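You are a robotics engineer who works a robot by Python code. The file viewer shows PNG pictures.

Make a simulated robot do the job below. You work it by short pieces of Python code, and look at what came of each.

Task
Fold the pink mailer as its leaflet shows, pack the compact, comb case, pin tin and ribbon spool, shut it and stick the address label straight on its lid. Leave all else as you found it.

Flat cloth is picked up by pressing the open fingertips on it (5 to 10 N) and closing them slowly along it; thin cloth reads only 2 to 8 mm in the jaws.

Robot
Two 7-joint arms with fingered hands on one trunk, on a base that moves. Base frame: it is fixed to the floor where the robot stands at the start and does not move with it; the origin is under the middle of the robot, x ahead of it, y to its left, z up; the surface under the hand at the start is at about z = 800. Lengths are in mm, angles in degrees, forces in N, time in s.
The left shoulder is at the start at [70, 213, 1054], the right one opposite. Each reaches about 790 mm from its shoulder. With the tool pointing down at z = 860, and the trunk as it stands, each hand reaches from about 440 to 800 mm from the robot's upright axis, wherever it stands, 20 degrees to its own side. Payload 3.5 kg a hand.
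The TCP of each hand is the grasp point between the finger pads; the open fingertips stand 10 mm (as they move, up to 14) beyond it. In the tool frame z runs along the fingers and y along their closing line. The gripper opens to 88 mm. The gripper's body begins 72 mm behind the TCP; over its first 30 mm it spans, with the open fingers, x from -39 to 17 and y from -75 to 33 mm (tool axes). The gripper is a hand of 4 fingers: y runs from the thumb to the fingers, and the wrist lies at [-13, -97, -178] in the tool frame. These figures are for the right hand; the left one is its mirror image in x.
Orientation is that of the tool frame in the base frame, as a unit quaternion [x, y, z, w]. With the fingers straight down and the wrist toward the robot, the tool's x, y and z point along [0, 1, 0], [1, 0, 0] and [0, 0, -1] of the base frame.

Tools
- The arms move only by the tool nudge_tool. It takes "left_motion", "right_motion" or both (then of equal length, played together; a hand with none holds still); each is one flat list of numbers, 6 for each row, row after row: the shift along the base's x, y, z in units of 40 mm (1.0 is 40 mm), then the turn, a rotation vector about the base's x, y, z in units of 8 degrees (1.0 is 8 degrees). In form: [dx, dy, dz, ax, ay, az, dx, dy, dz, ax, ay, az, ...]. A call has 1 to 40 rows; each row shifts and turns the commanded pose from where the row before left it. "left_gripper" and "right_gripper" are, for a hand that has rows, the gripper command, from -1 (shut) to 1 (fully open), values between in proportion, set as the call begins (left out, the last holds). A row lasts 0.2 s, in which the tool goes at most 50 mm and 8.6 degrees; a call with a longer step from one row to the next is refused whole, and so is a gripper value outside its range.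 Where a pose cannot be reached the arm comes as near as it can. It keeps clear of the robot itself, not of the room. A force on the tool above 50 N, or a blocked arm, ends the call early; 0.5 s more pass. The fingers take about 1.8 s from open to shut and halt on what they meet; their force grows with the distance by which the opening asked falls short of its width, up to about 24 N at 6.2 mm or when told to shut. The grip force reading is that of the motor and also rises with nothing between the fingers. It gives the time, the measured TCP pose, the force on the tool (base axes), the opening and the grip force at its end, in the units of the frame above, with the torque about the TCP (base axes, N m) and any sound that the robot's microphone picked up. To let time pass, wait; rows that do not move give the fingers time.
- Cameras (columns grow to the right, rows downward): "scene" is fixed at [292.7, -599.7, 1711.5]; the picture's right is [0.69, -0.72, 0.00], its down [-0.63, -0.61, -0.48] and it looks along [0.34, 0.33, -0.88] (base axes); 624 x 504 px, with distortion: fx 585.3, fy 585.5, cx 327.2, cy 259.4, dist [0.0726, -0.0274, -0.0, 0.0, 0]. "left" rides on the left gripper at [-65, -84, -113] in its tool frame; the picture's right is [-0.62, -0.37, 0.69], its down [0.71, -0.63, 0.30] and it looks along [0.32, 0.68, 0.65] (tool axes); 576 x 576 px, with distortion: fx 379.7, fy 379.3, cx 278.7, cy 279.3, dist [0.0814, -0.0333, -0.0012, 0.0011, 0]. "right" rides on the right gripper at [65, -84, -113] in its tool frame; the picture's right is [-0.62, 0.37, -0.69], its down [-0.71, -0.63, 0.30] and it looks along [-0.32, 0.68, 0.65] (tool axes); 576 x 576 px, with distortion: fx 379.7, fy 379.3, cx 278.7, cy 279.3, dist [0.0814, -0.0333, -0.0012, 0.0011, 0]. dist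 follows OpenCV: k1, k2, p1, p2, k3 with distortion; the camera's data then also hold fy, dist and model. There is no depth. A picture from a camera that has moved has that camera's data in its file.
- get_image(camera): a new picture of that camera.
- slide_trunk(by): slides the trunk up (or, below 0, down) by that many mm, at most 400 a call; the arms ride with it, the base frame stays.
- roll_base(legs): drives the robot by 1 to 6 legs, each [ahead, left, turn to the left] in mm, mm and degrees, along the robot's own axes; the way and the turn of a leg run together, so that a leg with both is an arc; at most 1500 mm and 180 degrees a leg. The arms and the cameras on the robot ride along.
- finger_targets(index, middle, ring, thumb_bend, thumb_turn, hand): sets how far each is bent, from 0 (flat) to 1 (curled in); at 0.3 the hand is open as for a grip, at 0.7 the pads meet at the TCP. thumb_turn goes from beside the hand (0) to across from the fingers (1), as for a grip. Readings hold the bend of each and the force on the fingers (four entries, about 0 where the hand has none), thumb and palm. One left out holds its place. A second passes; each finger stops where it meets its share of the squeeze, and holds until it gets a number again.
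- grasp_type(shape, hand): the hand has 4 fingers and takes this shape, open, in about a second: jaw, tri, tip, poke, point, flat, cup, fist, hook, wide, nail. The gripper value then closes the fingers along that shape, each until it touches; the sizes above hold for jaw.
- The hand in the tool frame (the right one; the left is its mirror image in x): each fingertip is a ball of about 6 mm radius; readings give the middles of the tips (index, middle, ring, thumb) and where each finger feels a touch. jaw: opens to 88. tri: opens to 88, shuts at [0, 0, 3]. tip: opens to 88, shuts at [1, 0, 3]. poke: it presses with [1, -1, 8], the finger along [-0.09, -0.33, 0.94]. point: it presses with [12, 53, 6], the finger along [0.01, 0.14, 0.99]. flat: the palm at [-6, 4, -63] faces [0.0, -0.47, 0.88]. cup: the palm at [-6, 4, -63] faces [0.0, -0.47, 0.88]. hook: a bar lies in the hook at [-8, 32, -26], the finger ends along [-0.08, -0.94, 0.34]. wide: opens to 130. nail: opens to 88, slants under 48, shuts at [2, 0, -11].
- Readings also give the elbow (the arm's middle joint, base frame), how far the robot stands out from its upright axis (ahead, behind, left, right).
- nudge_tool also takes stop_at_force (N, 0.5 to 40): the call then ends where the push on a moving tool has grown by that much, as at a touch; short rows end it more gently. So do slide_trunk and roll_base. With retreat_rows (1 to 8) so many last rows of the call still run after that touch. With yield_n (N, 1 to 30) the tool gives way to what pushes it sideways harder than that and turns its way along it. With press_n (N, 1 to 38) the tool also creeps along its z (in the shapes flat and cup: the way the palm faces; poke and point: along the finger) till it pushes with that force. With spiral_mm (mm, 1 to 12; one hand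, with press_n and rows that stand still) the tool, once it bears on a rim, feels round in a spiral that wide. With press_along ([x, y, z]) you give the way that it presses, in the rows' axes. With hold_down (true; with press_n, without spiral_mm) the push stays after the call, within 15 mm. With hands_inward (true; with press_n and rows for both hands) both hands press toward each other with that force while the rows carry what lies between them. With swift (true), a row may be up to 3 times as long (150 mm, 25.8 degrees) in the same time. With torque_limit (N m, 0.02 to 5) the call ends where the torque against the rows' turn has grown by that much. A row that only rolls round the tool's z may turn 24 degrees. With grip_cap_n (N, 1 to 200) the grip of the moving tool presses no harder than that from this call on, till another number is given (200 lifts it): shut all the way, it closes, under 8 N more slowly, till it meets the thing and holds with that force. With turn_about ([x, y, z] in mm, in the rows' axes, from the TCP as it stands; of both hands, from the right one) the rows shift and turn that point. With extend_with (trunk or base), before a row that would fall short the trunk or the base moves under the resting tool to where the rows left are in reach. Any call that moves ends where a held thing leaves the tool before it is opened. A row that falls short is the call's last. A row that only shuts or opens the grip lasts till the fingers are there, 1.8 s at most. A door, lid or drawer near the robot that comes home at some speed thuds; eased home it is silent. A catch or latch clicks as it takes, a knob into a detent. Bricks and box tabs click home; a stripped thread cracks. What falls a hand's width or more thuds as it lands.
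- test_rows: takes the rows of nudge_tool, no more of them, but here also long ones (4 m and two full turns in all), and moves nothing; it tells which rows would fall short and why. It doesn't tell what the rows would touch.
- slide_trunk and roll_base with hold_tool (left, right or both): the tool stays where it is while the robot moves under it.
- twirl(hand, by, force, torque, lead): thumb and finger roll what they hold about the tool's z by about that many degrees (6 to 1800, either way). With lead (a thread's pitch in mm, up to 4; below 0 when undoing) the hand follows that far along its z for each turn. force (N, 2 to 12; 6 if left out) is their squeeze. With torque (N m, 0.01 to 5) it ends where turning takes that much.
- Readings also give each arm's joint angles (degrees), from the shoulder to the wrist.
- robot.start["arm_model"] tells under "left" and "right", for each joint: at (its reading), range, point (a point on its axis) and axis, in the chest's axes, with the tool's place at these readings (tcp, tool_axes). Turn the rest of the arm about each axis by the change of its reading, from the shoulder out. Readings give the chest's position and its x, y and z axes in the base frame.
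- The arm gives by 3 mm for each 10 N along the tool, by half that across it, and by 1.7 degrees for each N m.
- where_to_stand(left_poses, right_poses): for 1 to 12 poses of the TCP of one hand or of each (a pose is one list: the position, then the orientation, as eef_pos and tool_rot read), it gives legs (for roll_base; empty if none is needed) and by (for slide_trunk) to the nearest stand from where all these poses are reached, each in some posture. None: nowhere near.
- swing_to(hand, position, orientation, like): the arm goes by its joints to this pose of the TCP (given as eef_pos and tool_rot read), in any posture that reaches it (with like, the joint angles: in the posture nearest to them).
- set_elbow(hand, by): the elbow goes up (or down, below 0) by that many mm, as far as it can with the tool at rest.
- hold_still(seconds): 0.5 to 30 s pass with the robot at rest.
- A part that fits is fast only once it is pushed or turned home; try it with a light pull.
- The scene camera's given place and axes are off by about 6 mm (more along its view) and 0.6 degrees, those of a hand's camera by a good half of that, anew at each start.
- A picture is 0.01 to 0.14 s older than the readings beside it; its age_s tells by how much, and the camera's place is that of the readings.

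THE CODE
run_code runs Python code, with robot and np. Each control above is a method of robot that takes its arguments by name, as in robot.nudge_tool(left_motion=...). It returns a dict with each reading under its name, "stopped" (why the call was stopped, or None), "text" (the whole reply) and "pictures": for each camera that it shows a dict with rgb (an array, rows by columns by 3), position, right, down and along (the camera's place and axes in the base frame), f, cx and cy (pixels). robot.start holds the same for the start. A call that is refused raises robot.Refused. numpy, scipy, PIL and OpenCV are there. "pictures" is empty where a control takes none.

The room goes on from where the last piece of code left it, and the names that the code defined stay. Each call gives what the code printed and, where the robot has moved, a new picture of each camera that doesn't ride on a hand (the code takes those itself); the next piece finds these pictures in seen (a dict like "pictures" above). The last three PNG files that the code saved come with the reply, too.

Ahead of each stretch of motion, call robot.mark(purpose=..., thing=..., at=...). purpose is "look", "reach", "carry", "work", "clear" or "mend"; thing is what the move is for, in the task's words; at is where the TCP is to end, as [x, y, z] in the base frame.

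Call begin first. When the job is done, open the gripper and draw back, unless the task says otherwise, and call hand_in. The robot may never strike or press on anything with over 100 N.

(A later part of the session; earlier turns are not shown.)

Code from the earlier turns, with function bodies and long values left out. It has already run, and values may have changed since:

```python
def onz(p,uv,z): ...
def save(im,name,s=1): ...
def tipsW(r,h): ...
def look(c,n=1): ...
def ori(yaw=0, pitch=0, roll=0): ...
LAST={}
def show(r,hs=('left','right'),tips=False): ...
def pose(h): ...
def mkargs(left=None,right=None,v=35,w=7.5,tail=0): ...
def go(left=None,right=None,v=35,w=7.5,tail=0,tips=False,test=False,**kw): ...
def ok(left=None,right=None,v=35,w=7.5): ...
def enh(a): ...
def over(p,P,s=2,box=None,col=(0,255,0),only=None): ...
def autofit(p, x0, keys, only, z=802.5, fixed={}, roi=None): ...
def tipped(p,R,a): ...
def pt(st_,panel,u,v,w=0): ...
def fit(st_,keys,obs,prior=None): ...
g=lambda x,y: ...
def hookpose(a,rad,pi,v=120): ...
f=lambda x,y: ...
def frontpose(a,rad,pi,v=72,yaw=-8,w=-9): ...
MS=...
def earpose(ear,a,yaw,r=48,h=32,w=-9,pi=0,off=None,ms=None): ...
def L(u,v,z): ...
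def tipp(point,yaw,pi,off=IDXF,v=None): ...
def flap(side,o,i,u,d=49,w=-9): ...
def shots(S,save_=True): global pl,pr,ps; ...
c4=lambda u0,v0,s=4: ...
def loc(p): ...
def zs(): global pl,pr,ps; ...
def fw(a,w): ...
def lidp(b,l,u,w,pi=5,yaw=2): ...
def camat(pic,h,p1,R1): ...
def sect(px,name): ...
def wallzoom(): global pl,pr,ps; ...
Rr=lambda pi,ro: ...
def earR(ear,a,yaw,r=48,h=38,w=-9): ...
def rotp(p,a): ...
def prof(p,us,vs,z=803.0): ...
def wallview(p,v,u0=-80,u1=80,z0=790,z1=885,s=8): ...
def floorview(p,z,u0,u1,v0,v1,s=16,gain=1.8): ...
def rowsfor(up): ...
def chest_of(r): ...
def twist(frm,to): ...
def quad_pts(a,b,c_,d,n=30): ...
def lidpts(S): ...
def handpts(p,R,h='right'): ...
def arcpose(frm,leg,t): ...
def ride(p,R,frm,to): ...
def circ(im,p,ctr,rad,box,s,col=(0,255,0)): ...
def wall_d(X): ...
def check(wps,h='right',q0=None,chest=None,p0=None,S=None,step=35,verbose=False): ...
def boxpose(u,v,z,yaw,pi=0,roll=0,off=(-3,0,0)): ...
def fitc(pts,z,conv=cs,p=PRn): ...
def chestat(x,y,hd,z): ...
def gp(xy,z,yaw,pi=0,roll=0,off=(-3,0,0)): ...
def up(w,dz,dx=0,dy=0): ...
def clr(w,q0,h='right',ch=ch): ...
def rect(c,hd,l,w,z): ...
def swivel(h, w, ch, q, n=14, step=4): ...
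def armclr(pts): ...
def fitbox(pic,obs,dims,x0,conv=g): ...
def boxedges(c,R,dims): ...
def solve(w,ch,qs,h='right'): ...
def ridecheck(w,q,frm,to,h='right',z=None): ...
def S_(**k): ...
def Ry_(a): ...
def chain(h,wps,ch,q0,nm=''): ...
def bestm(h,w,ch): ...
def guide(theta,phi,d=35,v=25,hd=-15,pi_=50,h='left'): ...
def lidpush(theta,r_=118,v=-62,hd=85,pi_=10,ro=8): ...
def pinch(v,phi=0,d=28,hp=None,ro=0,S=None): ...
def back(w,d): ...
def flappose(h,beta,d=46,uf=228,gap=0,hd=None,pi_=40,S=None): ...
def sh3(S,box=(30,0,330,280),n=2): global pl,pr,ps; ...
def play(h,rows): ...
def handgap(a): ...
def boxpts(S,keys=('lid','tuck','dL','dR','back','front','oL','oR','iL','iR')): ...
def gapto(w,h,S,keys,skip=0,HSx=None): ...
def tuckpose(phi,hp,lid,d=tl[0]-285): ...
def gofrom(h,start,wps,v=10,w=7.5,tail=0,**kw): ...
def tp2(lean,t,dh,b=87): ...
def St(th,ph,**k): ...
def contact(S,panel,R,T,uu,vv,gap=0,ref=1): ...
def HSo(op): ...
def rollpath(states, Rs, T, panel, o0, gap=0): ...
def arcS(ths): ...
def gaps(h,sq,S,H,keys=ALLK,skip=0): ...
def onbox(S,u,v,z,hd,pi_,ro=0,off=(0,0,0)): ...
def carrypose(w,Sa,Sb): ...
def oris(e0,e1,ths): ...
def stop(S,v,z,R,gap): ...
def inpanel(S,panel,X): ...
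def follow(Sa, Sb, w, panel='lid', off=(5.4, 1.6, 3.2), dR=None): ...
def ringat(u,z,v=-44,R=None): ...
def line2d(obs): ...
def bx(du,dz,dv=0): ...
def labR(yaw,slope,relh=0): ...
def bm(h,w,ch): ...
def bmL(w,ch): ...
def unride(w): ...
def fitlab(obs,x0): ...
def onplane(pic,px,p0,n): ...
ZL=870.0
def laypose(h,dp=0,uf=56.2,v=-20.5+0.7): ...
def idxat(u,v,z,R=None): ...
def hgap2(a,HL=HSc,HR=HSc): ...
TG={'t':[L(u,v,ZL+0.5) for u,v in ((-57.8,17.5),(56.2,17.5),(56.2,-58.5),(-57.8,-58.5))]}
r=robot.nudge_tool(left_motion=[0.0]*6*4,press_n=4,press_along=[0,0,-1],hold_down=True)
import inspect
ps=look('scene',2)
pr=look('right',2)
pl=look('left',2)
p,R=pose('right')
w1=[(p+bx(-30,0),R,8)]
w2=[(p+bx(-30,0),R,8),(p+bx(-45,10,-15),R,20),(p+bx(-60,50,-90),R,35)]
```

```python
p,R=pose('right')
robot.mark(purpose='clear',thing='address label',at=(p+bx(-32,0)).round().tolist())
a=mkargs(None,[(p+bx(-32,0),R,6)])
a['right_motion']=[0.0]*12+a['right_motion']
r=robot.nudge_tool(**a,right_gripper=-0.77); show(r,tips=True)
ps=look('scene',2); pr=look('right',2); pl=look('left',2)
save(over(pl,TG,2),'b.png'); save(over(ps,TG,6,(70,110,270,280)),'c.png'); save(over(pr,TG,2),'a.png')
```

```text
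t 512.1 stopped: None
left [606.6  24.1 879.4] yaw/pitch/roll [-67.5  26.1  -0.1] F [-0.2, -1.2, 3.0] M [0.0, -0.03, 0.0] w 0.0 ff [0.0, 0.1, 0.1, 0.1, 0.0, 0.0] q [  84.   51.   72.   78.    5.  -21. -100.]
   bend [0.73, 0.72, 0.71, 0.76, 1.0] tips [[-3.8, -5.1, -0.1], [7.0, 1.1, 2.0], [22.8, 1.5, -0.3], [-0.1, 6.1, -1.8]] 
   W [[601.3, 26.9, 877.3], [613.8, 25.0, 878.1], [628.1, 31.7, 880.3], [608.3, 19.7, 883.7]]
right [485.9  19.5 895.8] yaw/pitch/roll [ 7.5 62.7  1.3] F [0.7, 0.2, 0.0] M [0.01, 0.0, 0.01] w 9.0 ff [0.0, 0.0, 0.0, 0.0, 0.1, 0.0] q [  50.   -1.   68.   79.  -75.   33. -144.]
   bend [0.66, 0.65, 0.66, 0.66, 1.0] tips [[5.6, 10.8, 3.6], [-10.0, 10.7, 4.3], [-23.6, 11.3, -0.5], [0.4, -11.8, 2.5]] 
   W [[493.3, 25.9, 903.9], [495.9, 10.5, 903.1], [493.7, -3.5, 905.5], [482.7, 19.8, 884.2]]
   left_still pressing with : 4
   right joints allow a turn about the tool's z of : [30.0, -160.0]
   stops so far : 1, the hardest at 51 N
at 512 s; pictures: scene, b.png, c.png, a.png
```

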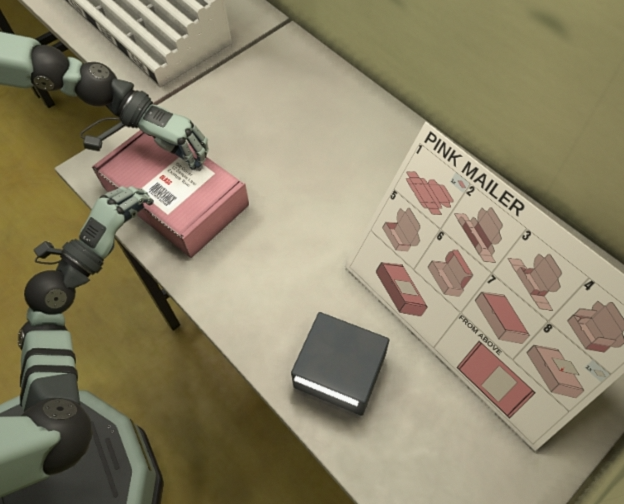

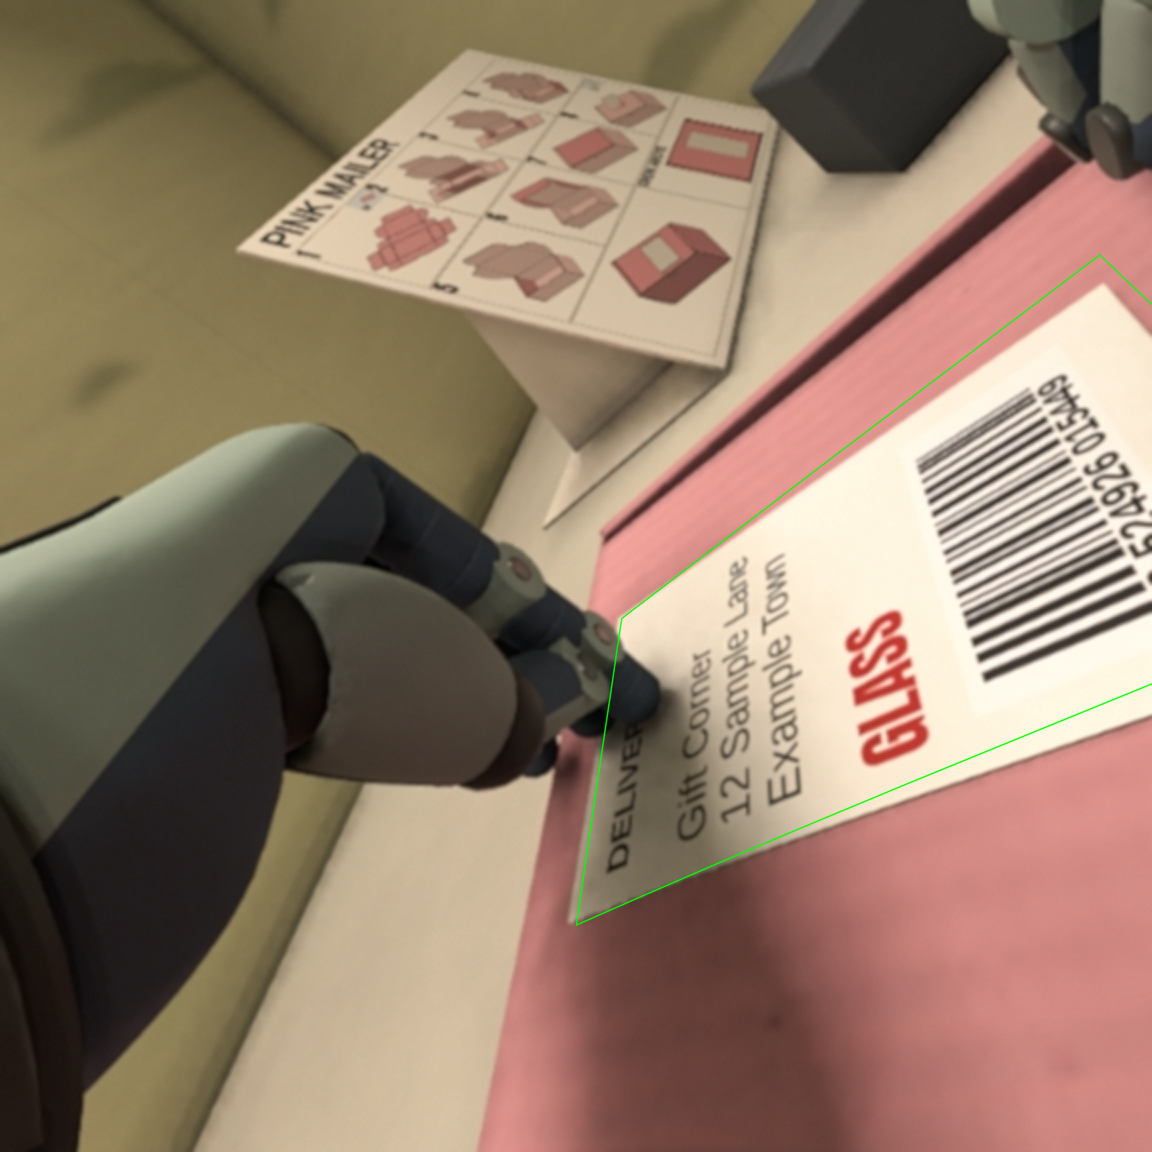

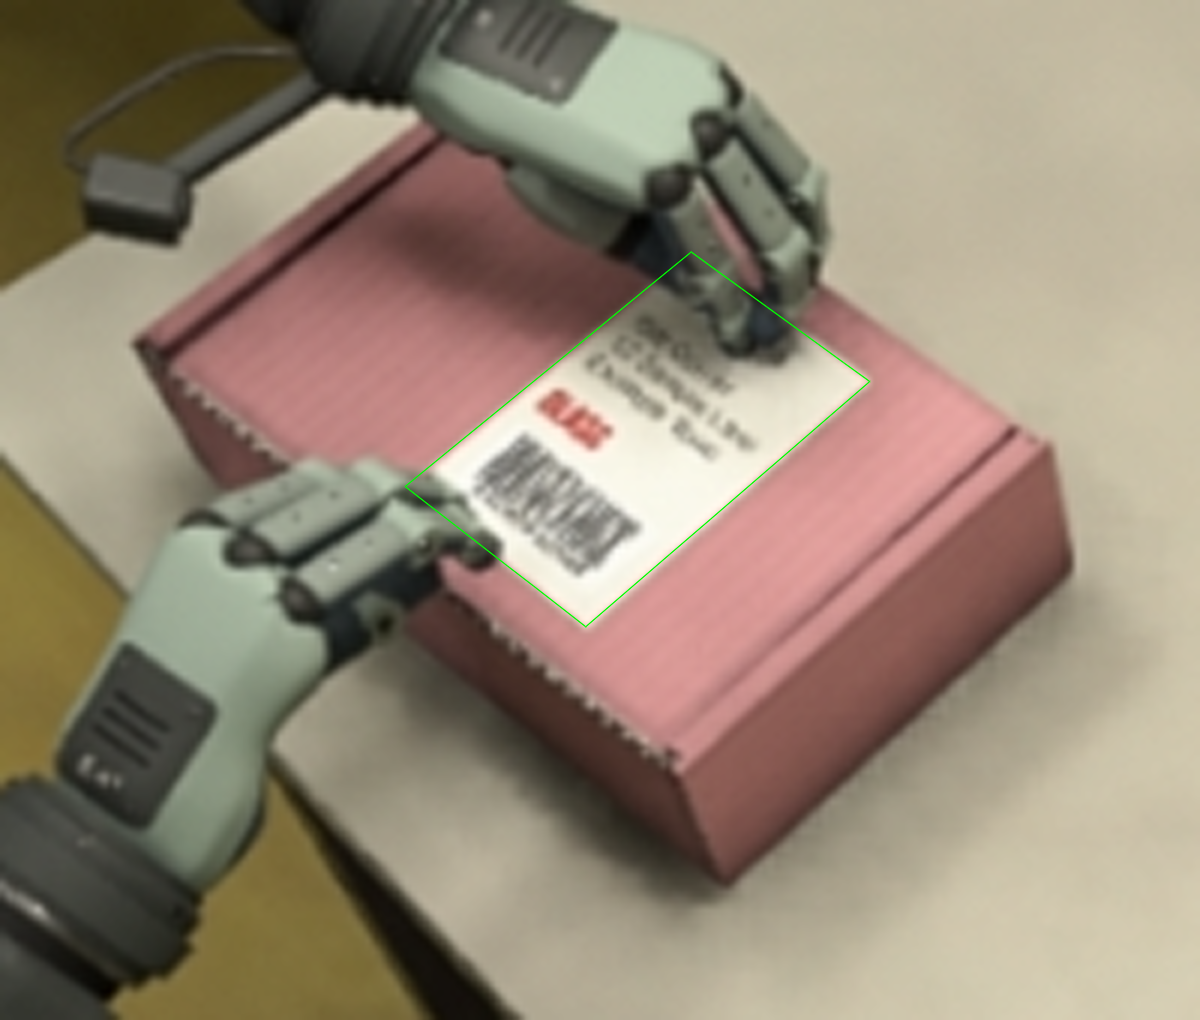

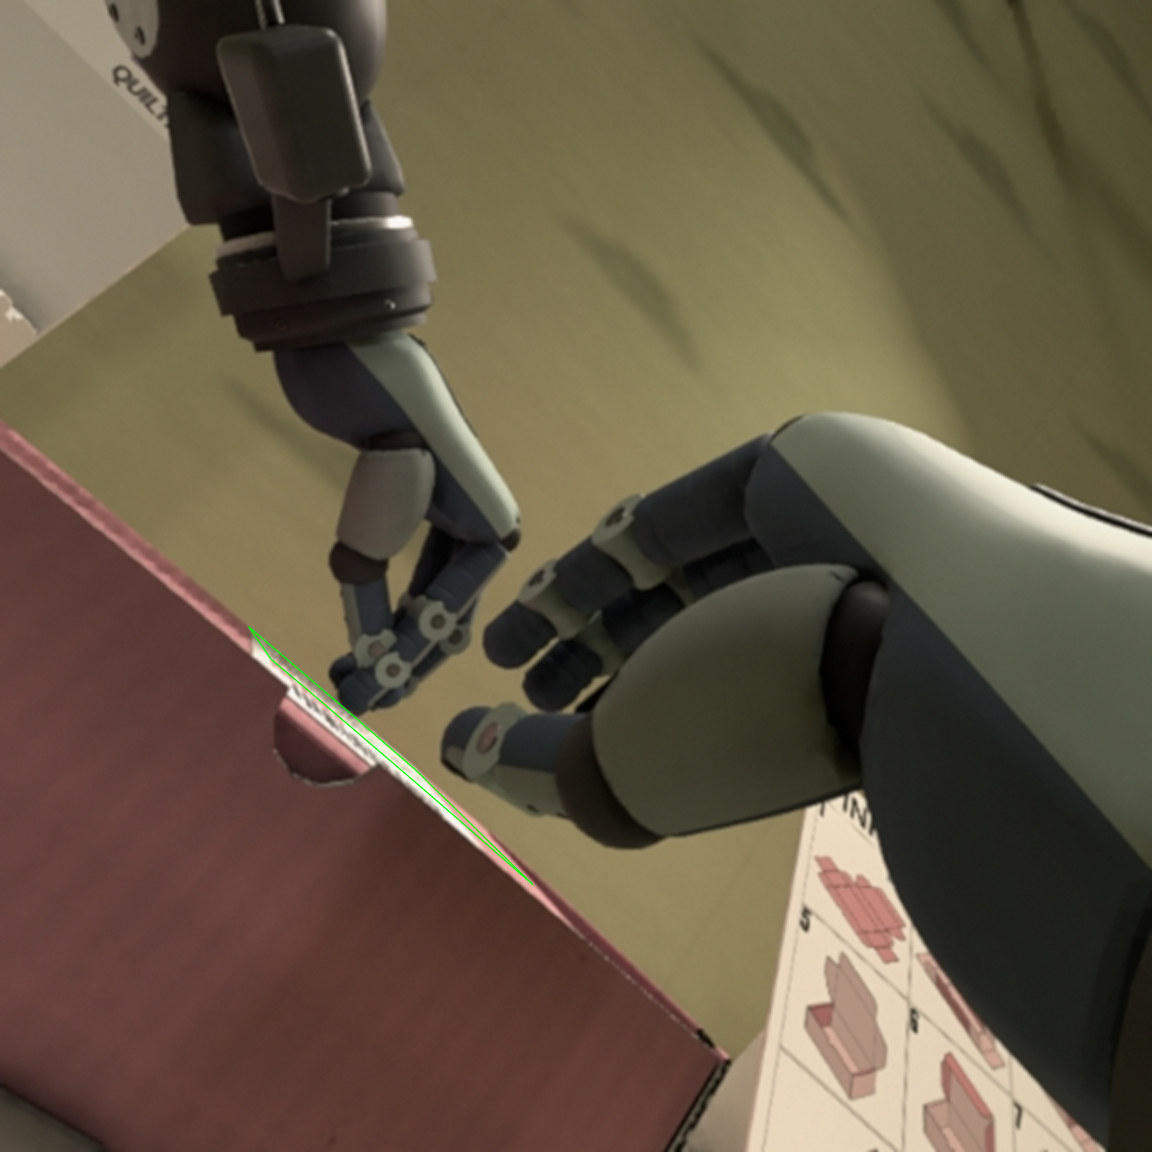

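```python
ps=look('scene',6)
save(over(ps,{},8,(85,125,265,275)),'c.png')
print(MS, ZL); print(TG)
pl=look('left',3); pr=look('right',3)
save(over(pr,{},4,(80,260,380,560)),'a.png')
```

```text
{'x': 559.8, 'y': 43.3, 'yaw': 4.2, 'tilt': 0, 'b': 90, 'lid': 90, 'f': 89.5, 'feL': 90, 'beL': 90, 'oL': 90, 'iL': 180, 'beR': 90, 'feR': 90, 'oR': 90, 'iR': 180, 'dL': 89, 'dR': 89, 't': 86} 870.0
{'t': [array([500.87,  56.52, 870.5 ]), array([614.57,  64.87, 870.5 ]), array([620.13, -10.93, 870.5 ]), array([506.44, -19.28, 870.5 ])]}
at 512 s; pictures: c.png, a.png
```

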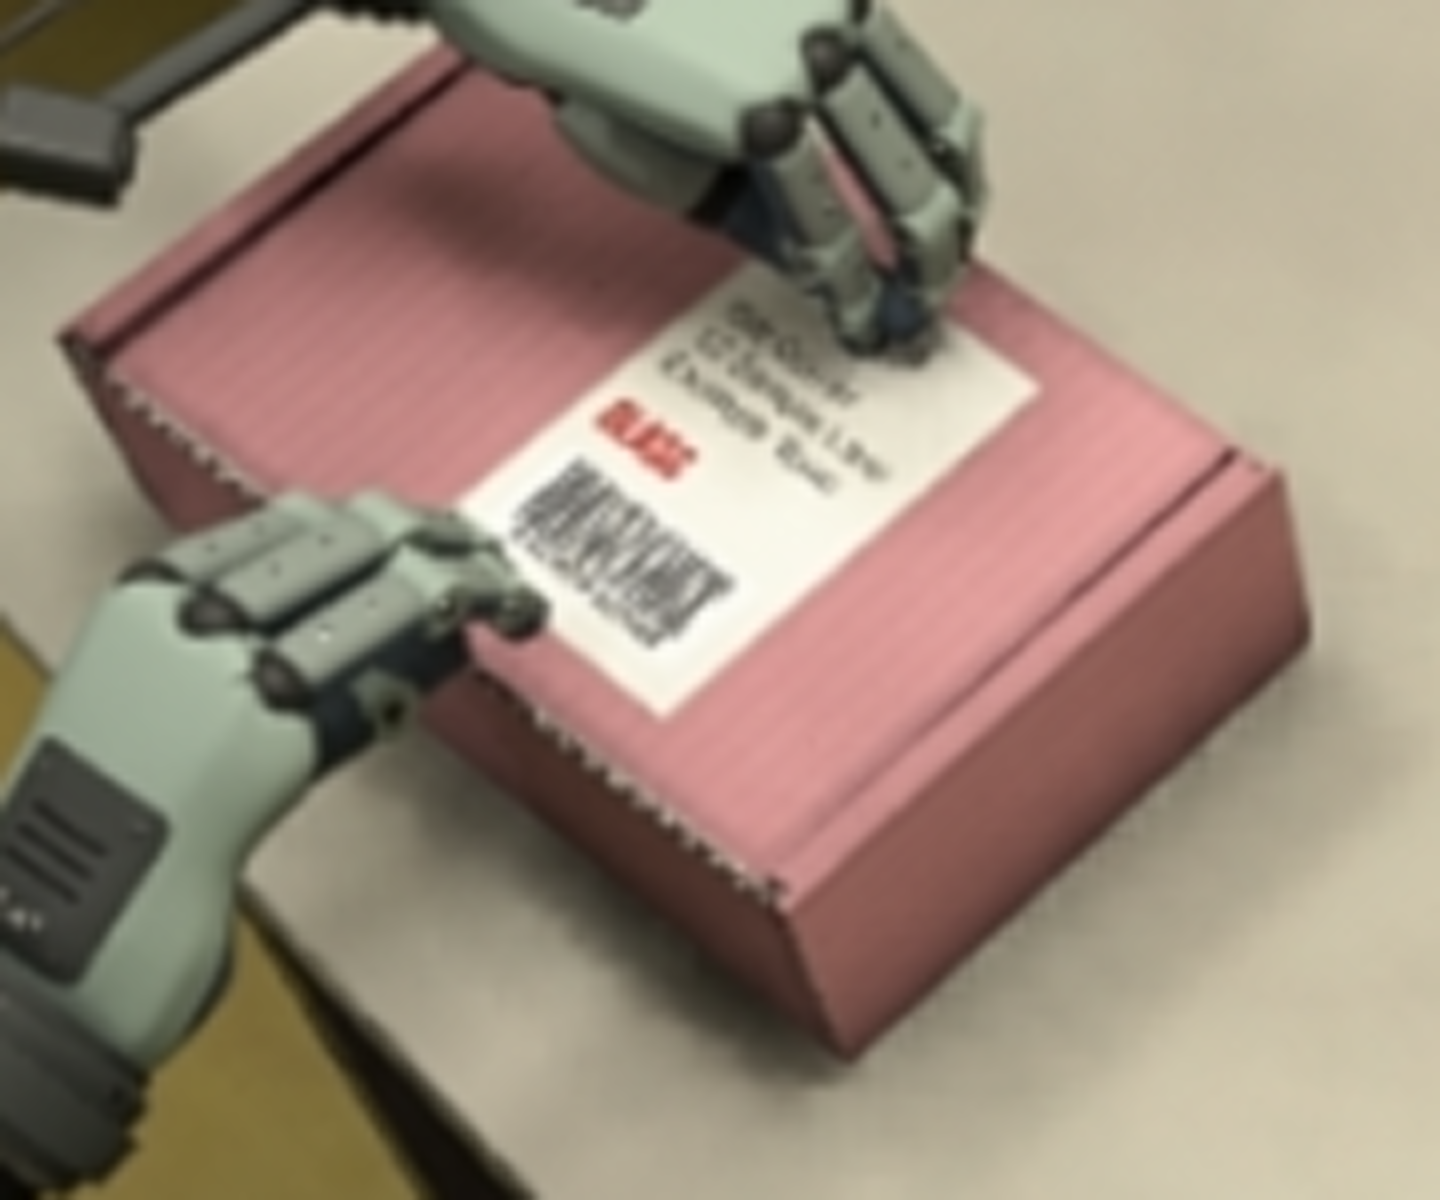

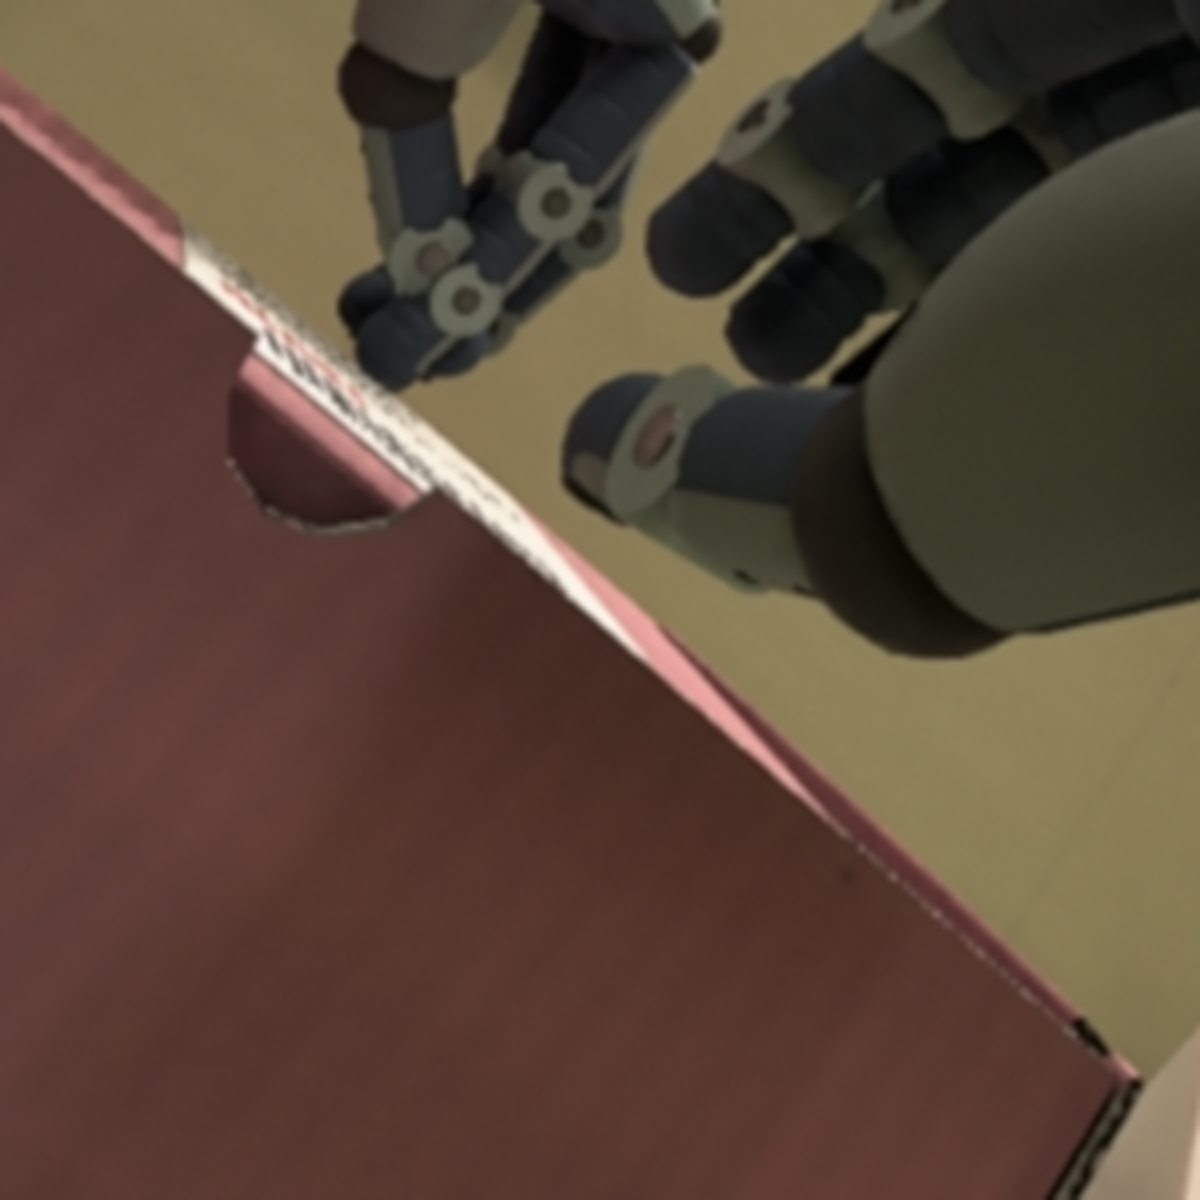

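```python
cc=c4(85,125,8)
def ang(a,b,z):
    A=onz(ps,[cc(*a),cc(*b)],z); d=A[1]-A[0]; return np.degrees(np.arctan2(d[1],d[0])), loc(A).round(1).tolist()
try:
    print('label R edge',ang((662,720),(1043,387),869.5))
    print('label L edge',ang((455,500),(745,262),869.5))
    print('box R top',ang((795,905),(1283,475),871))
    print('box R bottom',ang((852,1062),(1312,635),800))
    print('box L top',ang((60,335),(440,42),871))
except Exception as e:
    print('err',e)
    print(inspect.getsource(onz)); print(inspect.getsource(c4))
p,R=pose('left')
robot.mark(purpose='work',thing='address label',at=p.round().tolist())
r=robot.nudge_tool(left_motion=[0.0]*6*4,press_n=11,press_along=[0,0,-1]); show(r,('left',),tips=True)
pr=look('right',2); save(over(pr,{},4,(80,260,380,560)),'a.png')
```

```text
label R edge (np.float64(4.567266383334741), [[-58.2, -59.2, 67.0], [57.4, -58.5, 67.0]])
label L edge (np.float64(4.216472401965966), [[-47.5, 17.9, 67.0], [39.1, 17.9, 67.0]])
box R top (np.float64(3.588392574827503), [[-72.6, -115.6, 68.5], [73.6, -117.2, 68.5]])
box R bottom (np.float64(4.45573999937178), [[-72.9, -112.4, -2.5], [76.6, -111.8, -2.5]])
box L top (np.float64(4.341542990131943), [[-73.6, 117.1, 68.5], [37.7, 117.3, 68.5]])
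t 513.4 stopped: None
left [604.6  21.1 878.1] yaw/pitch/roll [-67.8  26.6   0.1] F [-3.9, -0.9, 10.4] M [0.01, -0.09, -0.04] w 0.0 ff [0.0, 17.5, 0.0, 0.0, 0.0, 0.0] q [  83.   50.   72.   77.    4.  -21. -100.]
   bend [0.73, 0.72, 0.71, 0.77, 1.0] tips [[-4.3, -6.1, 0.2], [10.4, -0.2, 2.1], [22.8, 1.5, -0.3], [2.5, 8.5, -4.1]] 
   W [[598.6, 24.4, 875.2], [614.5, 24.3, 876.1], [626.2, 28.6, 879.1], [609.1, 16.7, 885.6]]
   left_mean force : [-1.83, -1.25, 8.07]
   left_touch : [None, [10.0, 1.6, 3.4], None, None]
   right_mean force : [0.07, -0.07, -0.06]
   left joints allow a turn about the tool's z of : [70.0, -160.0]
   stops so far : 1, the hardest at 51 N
at 513 s; pictures: scene, a.png
```

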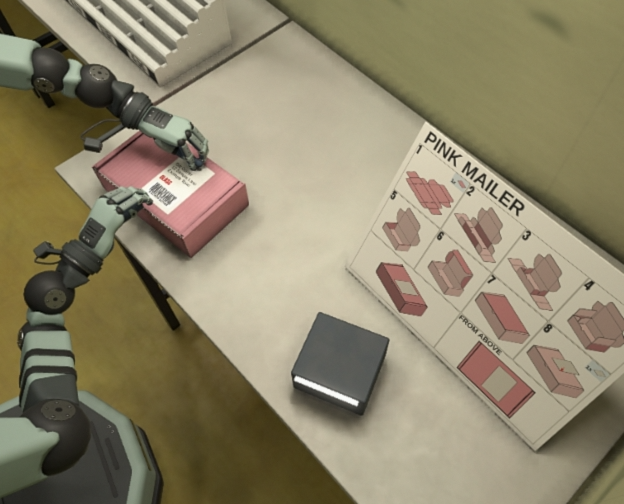

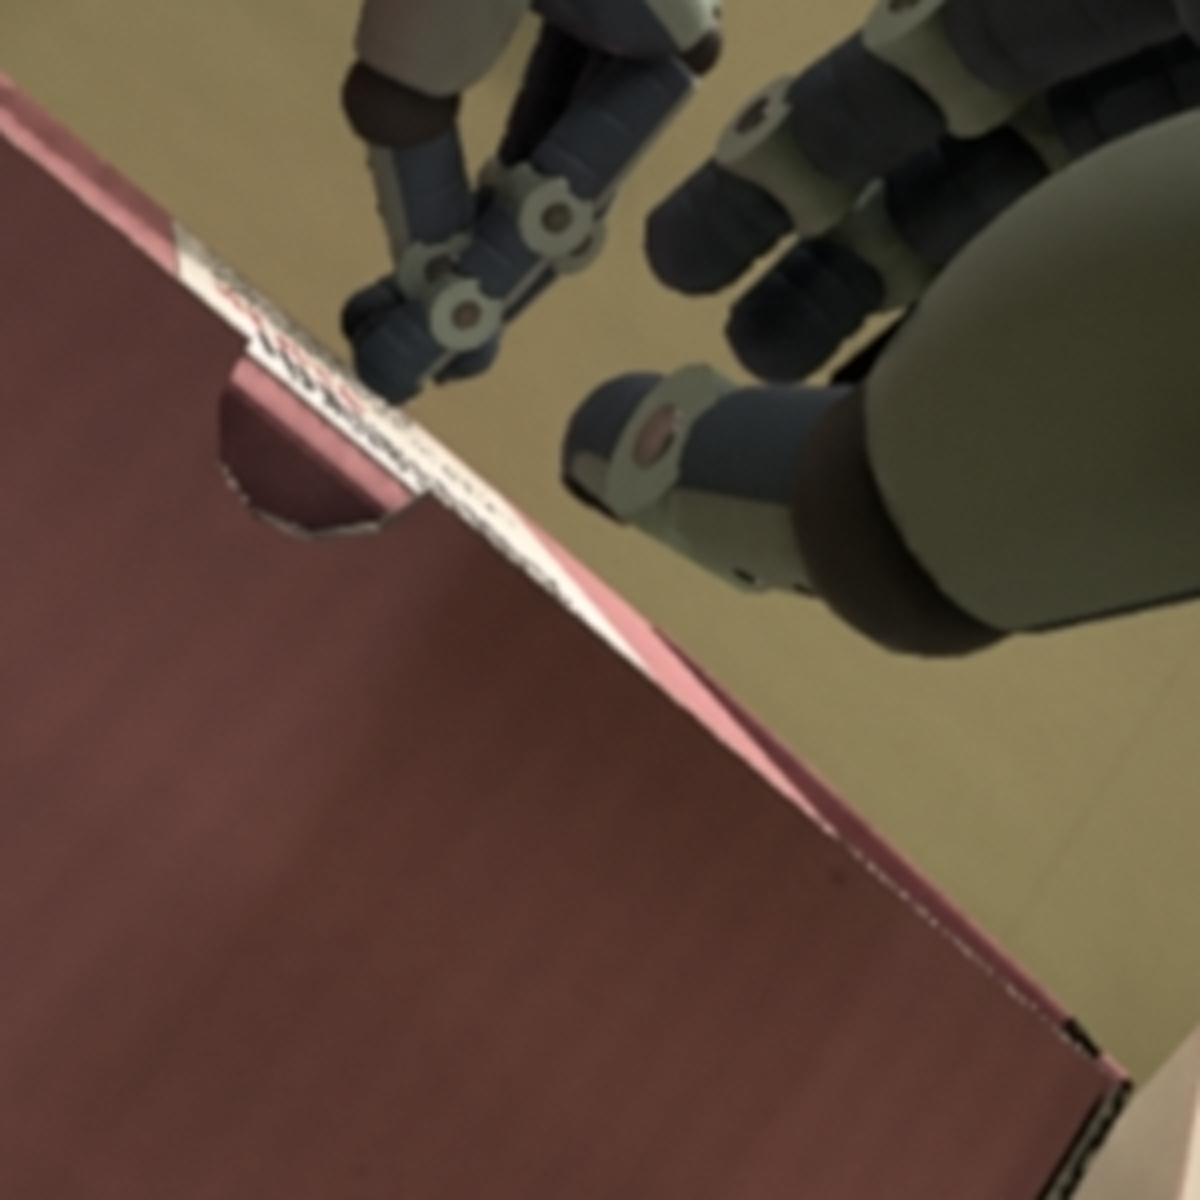

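```python
p,R=pose('right'); pL,RL_=pose('left')
Rend=ori(10,50)
wr=[(p+bx(-14,12,-12),R,20),(np.array([440,-70,945.]),ori(9,56),35),(np.array([425,-150,965.]),Rend,35)]
wl=[(pL+[0,0,11],RL_,8),idxat(-8,-21,887)+(20,),idxat(-8,-21,879)+(6,)]
a=mkargs(wl,wr); print(len(a['left_motion'])//6, hgap2(a)); assert ok(wl,wr)
assert min(x[0] for x in hgap2(a))>15
robot.mark(purpose='reach',thing='address label',at=wl[-1][0].round().tolist())
r=go(left=wl,right=wr,right_gripper=1.0,tips=True)
robot.mark(purpose='work',thing='address label',at=(wl[-1][0]-[0,0,3]).round().tolist())
r=robot.nudge_tool(left_motion=[0.0]*6*6,press_n=12,press_along=[0,0,-1]); show(r,('left',),tips=True)
ps=look('scene',2); pl=look('left',2)
save(over(pl,TG,2),'b.png'); save(over(ps,TG,6,(70,110,270,280)),'c.png')
```

```text
8 [(72, 13, 4), (80, 13, 4), (102, 13, 0), (115, 7, 0), (126, 7, 0), (141, 7, 0), (165, 7, 0), (190, 4, 0)]
t 516.2 stopped: None
left [561.6  20.4 878.3] yaw/pitch/roll [-67.6  25.6   0.1] F [0.0, -0.5, 4.6] M [0.03, -0.09, 0.01] w 0.0 ff [0.0, 12.1, 0.0, 0.0, 0.0, 0.0] q [  85.   56.   70.   91.    4.  -13. -101.]
   bend [0.74, 0.72, 0.71, 0.78, 1.0] tips [[-4.3, -6.1, 0.2], [10.4, -0.2, 2.1], [22.8, 1.5, -0.3], [2.1, 10.6, -4.3]] 
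   W [[555.6, 23.8, 875.5], [571.5, 23.7, 876.3], [583.1, 27.9, 879.3], [566.5, 14.1, 886.8]]
right [ 423.1 -147.9  962.4] yaw/pitch/roll [10.1 49.9  0.3] F [0.7, -0.1, 0.1] M [-0.04, 0.02, 0.01] w 81.5 ff [0.0, 0.0, 0.0, 0.0, 0.1, 0.0] q [  64.   42.   71.  126.  -56.   43. -140.]
   bend [0.3, 0.31, 0.3, 0.34, 0.97] tips [[4.3, 49.5, 1.9], [-9.8, 48.6, 2.4], [-22.1, 49.9, 0.6], [0.0, -50.4, 1.3]] 
   W [[455.2, -138.0, 999.1], [457.5, -151.9, 998.0], [459.1, -164.2, 1000.1], [392.1, -153.2, 923.0]]
   left_touch : [None, [9.8, 3.0, 2.9], None, None]
   left joints allow a turn about the tool's z of : [180.0, -300.0]
   right joints allow a turn about the tool's z of : [40.0, -170.0]
   stops so far : 1, the hardest at 51 N
t 517.9 stopped: None
left [562.1  18.4 876.4] yaw/pitch/roll [-67.5  26.    0.6] F [0.3, 0.2, 12.4] M [0.05, -0.11, -0.02] w 0.0 ff [0.0, 18.5, 0.0, 0.0, 0.0, 0.1] q [  84.   56.   70.   91.    3.  -13. -101.]
   bend [0.74, 0.72, 0.71, 0.78, 1.0] tips [[-4.3, -6.1, 0.2], [10.4, -0.2, 2.1], [22.8, 1.5, -0.3], [2.1, 10.6, -4.3]] 
   W [[556.1, 21.7, 873.5], [572.0, 21.7, 874.5], [583.6, 26.0, 877.6], [566.9, 12.1, 884.9]]
   left_mean force : [0.11, 0.11, 10.0]
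   left_touch : [None, [10.1, 1.1, 3.7], None, None]
   right_mean force : [-0.01, -0.01, -0.1]
   left joints allow a turn about the tool's z of : [180.0, -310.0]
   stops so far : 1, the hardest at 51 N
at 520 s; pictures: scene, b.png, c.png
```

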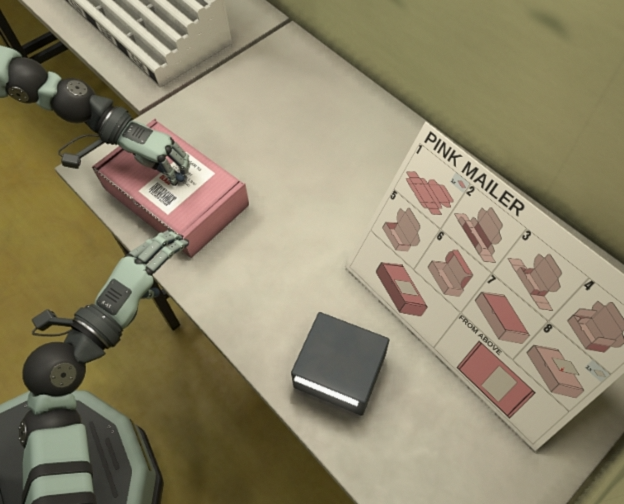

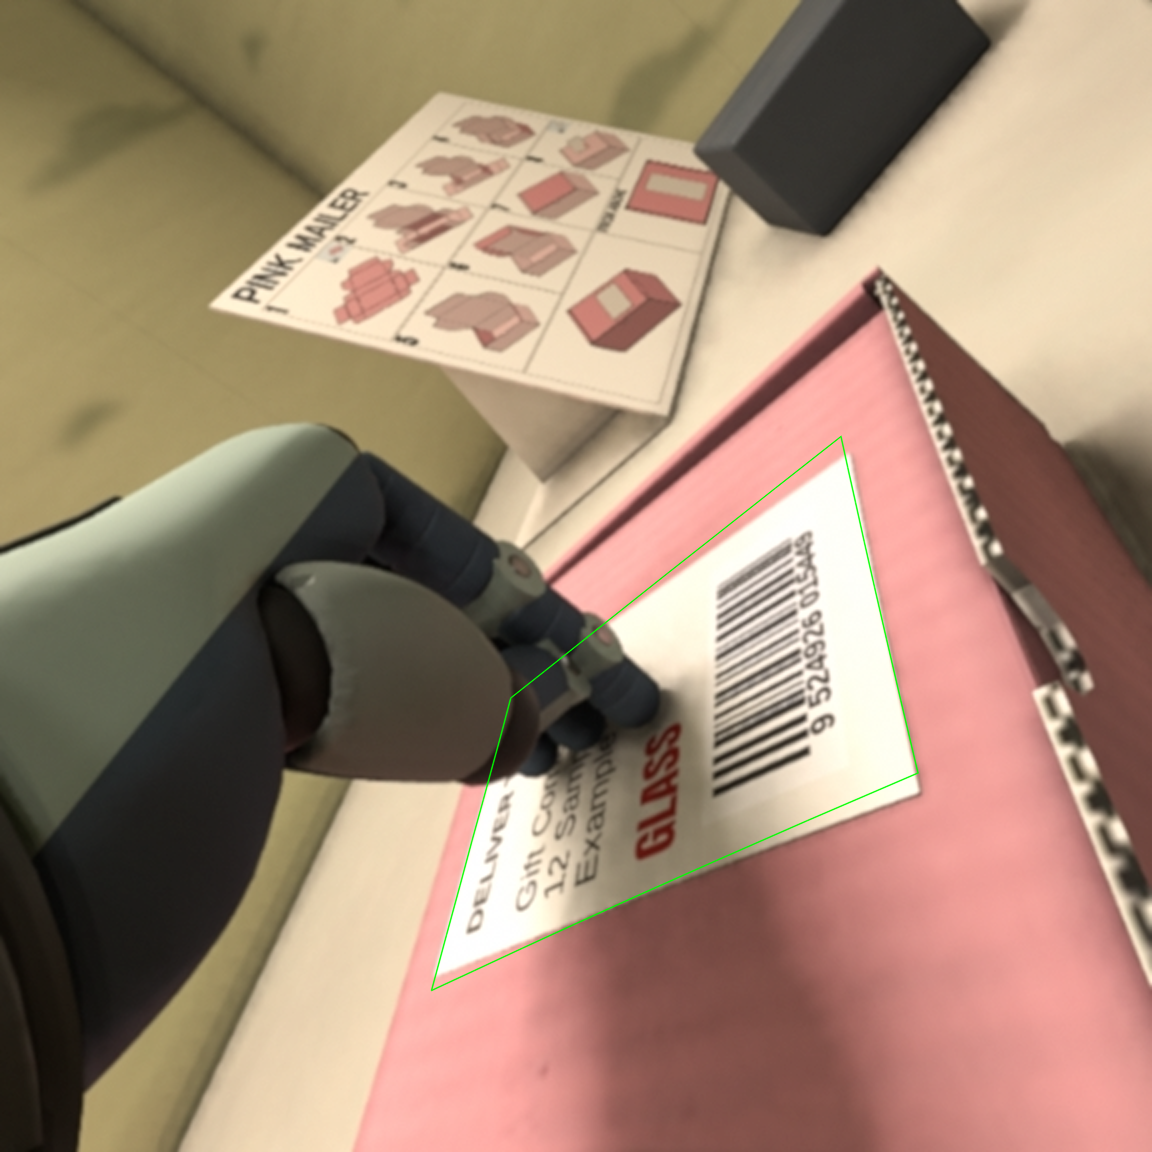

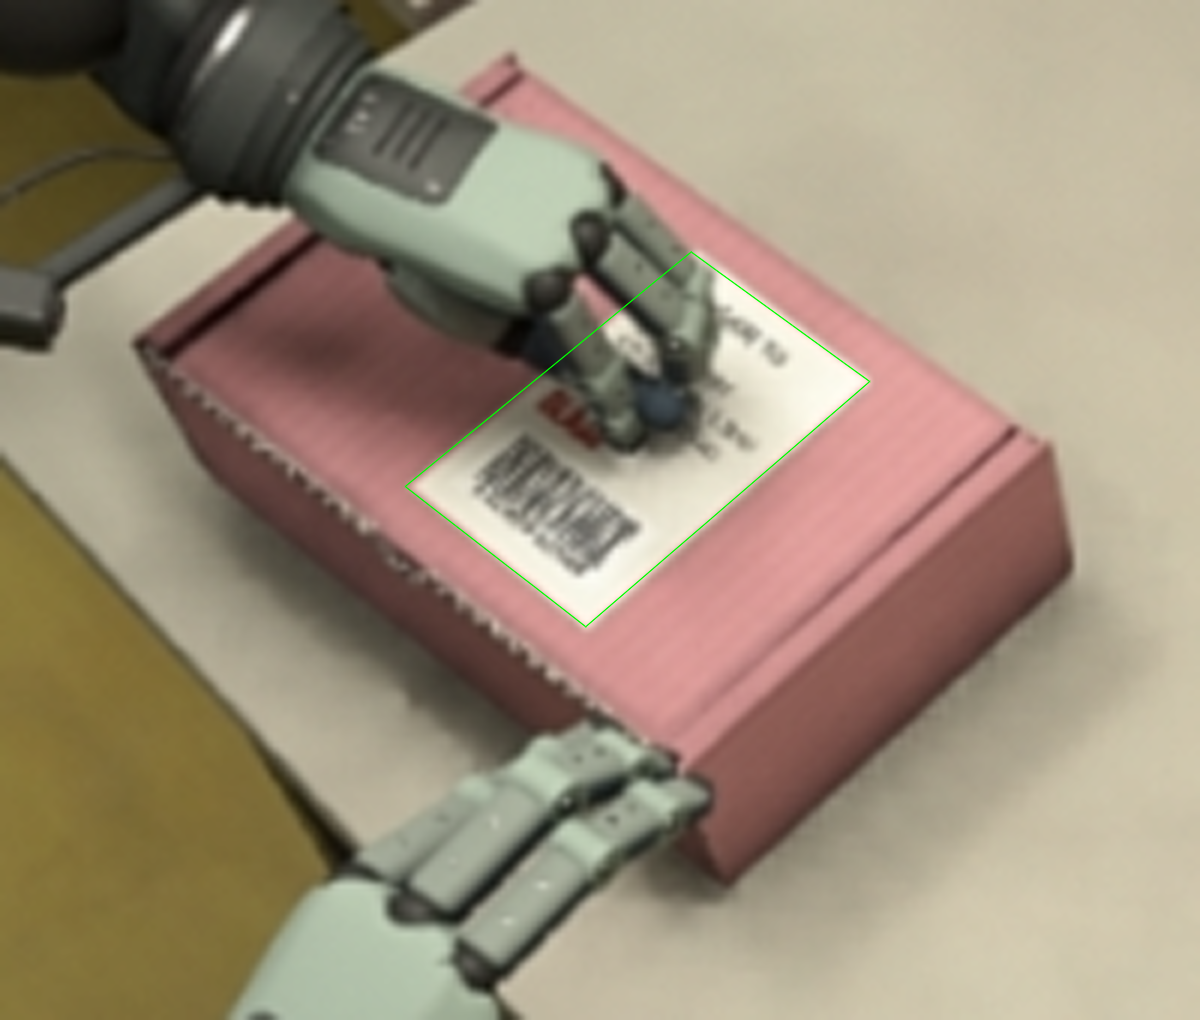

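```python
pL,RL_=pose('left')
wl=[(pL+[0,0,11],RL_,8),idxat(-45,-19,886)+(20,),idxat(-45,-19,878.5)+(6,)]
assert ok(wl,None)
robot.mark(purpose='work',thing='address label',at=(wl[-1][0]-[0,0,4]).round().tolist())
r=go(left=wl,tips=True)
r=robot.nudge_tool(left_motion=[0.0]*6*5,press_n=10,press_along=[0,0,-1]); show(r,('left',),tips=True)
pL,RL_=pose('left')
w1=[(pL+[0,0,10],RL_,10),(pL+[-6,12,45],RL_,25)]
w2=[(np.array([480,110,975.]),ori(-55,32),35),(np.array([450,170,1000.]),ori(-40,36),35)]
good=ok(w1+w2,None); print(good)
if good:
    robot.mark(purpose='clear',thing='address label',at=[450,170,1000])
    r=go(left=w1)
    r=go(left=w2,left_gripper=1.0,tips=True)
ps=look('scene',4); pl=look('left',2); pr=look('right',2)
save(over(pl,{},2),'b.png'); save(over(ps,{},6,(70,110,270,280)),'c.png'); save(over(pr,{},2),'a.png')
```

```text
t 524.5 stopped: None
left [521.1  21.  876.5] yaw/pitch/roll [-68.   25.6  -0.5] F [0.2, 0.7, 6.3] M [0.06, -0.07, 0.01] w 0.0 ff [0.1, 12.8, 0.1, 0.1, 0.1, 0.0] q [  85.   61.   68.  101.    3.   -8. -102.]
   bend [0.74, 0.72, 0.71, 0.78, 1.0] tips [[-4.3, -6.1, 0.2], [10.4, -0.2, 2.1], [22.8, 1.5, -0.3], [2.1, 10.6, -4.3]] 
   W [[515.1, 24.4, 873.7], [531.0, 24.2, 874.4], [542.7, 28.4, 877.2], [526.0, 14.7, 884.9]]
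right [ 423.1 -147.5  962.4] yaw/pitch/roll [10.1 50.1  0.3] F [-0.1, -0.2, 1.1] M [0.01, 0.01, -0.02] w 81.5 ff [0.0, 0.0, 0.1, 0.0, 0.0, 0.0] q [  64.   42.   71.  126.  -56.   43. -140.]
   bend [0.3, 0.31, 0.3, 0.34, 0.97] tips [[4.3, 49.5, 1.9], [-9.8, 48.6, 2.4], [-22.1, 49.9, 0.6], [0.0, -50.4, 1.3]] 
   W [[455.1, -137.6, 999.2], [457.4, -151.6, 998.1], [459.0, -163.8, 1000.2], [392.2, -152.8, 922.9]]
   left_touch : [None, [11.1, 1.6, 1.7], None, None]
   left joints allow a turn about the tool's z of : [160.0, -300.0]
   stops so far : 1, the hardest at 51 N
t 525.9 stopped: None
left [522.7  19.4 875.2] yaw/pitch/roll [-68.   25.7  -0.2] F [0.4, 0.0, 8.8] M [0.1, -0.09, 0.01] w 0.0 ff [0.0, 16.1, 0.0, 0.0, 0.1, 0.1] q [  85.   61.   67.  101.    3.   -7. -102.]
   bend [0.74, 0.73, 0.71, 0.78, 1.0] tips [[-4.3, -6.1, 0.2], [10.0, -1.4, 1.2], [22.8, 1.5, -0.3], [2.4, 10.2, -4.0]] 
   W [[516.7, 22.8, 872.4], [531.7, 23.8, 873.5], [544.3, 26.8, 876.1], [527.7, 13.4, 883.2]]
   left_mean force : [-0.09, 0.88, 8.4]
   left_touch : [None, [10.4, 0.2, 2.4], None, None]
   right_mean force : [0.31, 0.15, 0.07]
   left joints allow a turn about the tool's z of : [160.0, -300.0]
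   stops so far : 1, the hardest at 51 N
True
t 527.7 stopped: None
left [515.2  31.3 915.8] yaw/pitch/roll [-68.1  25.2  -0.4] F [0.7, 0.0, 0.4] M [0.0, 0.02, -0.01] w 0.0 ff [0.1, 0.0, 0.1, 0.1, 0.1, 0.0] q [ 92.  65.  68. 106.   9.  -8. -99.]
right [ 424.6 -146.6  963. ] yaw/pitch/roll [10.1 50.1  0.3] F [0.0, -0.4, -0.1] M [0.01, 0.03, 0.03] w 81.5 ff [0.1, 0.0, 0.1, 0.0, 0.1, 0.0] q [  64.   42.   71.  126.  -56.   43. -140.]
   left joints allow a turn about the tool's z of : [160.0, -290.0]
   stops so far : 1, the hardest at 51 N
t 530.1 stopped: None
left [449.5 170.3 997.9] yaw/pitch/roll [-40.1  36.   -0.2] F [0.8, -0.5, 0.2] M [-0.03, 0.01, 0.01] w 81.3 ff [0.0, 0.0, 0.0, 0.1, 0.0, 0.0] q [ 96. 108.  72. 139.   8.  10. -98.]
   bend [0.3, 0.3, 0.3, 0.36, 0.97] tips [[-4.6, 49.4, 2.1], [8.8, 49.4, 2.5], [23.2, 50.3, 0.3], [-0.8, -50.3, 1.0]] 
   W [[478.1, 140.3, 1025.3], [486.9, 150.4, 1024.9], [495.8, 161.8, 1027.2], [418.2, 195.4, 967.5]]
right [ 424.4 -146.2  963.2] yaw/pitch/roll [10.1 50.1  0.3] F [-0.4, 0.7, -0.2] M [-0.02, 0.0, 0.0] w 81.5 ff [0.1, 0.0, 0.1, 0.0, 0.0, 0.0] q [  65.   42.   71.  126.  -56.   43. -139.]
   bend [0.3, 0.31, 0.3, 0.34, 0.97] tips [[4.3, 49.5, 1.9], [-9.8, 48.6, 2.4], [-22.1, 49.9, 0.6], [0.0, -50.4, 1.3]] 
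   W [[456.4, -136.3, 1000.0], [458.7, -150.3, 998.9], [460.3, -162.5, 1001.0], [393.5, -151.5, 923.7]]
   left joints allow a turn about the tool's z of : [90.0, -10.0]
   stops so far : 1, the hardest at 51 N
at 535 s; pictures: scene, b.png, c.png, a.png
```

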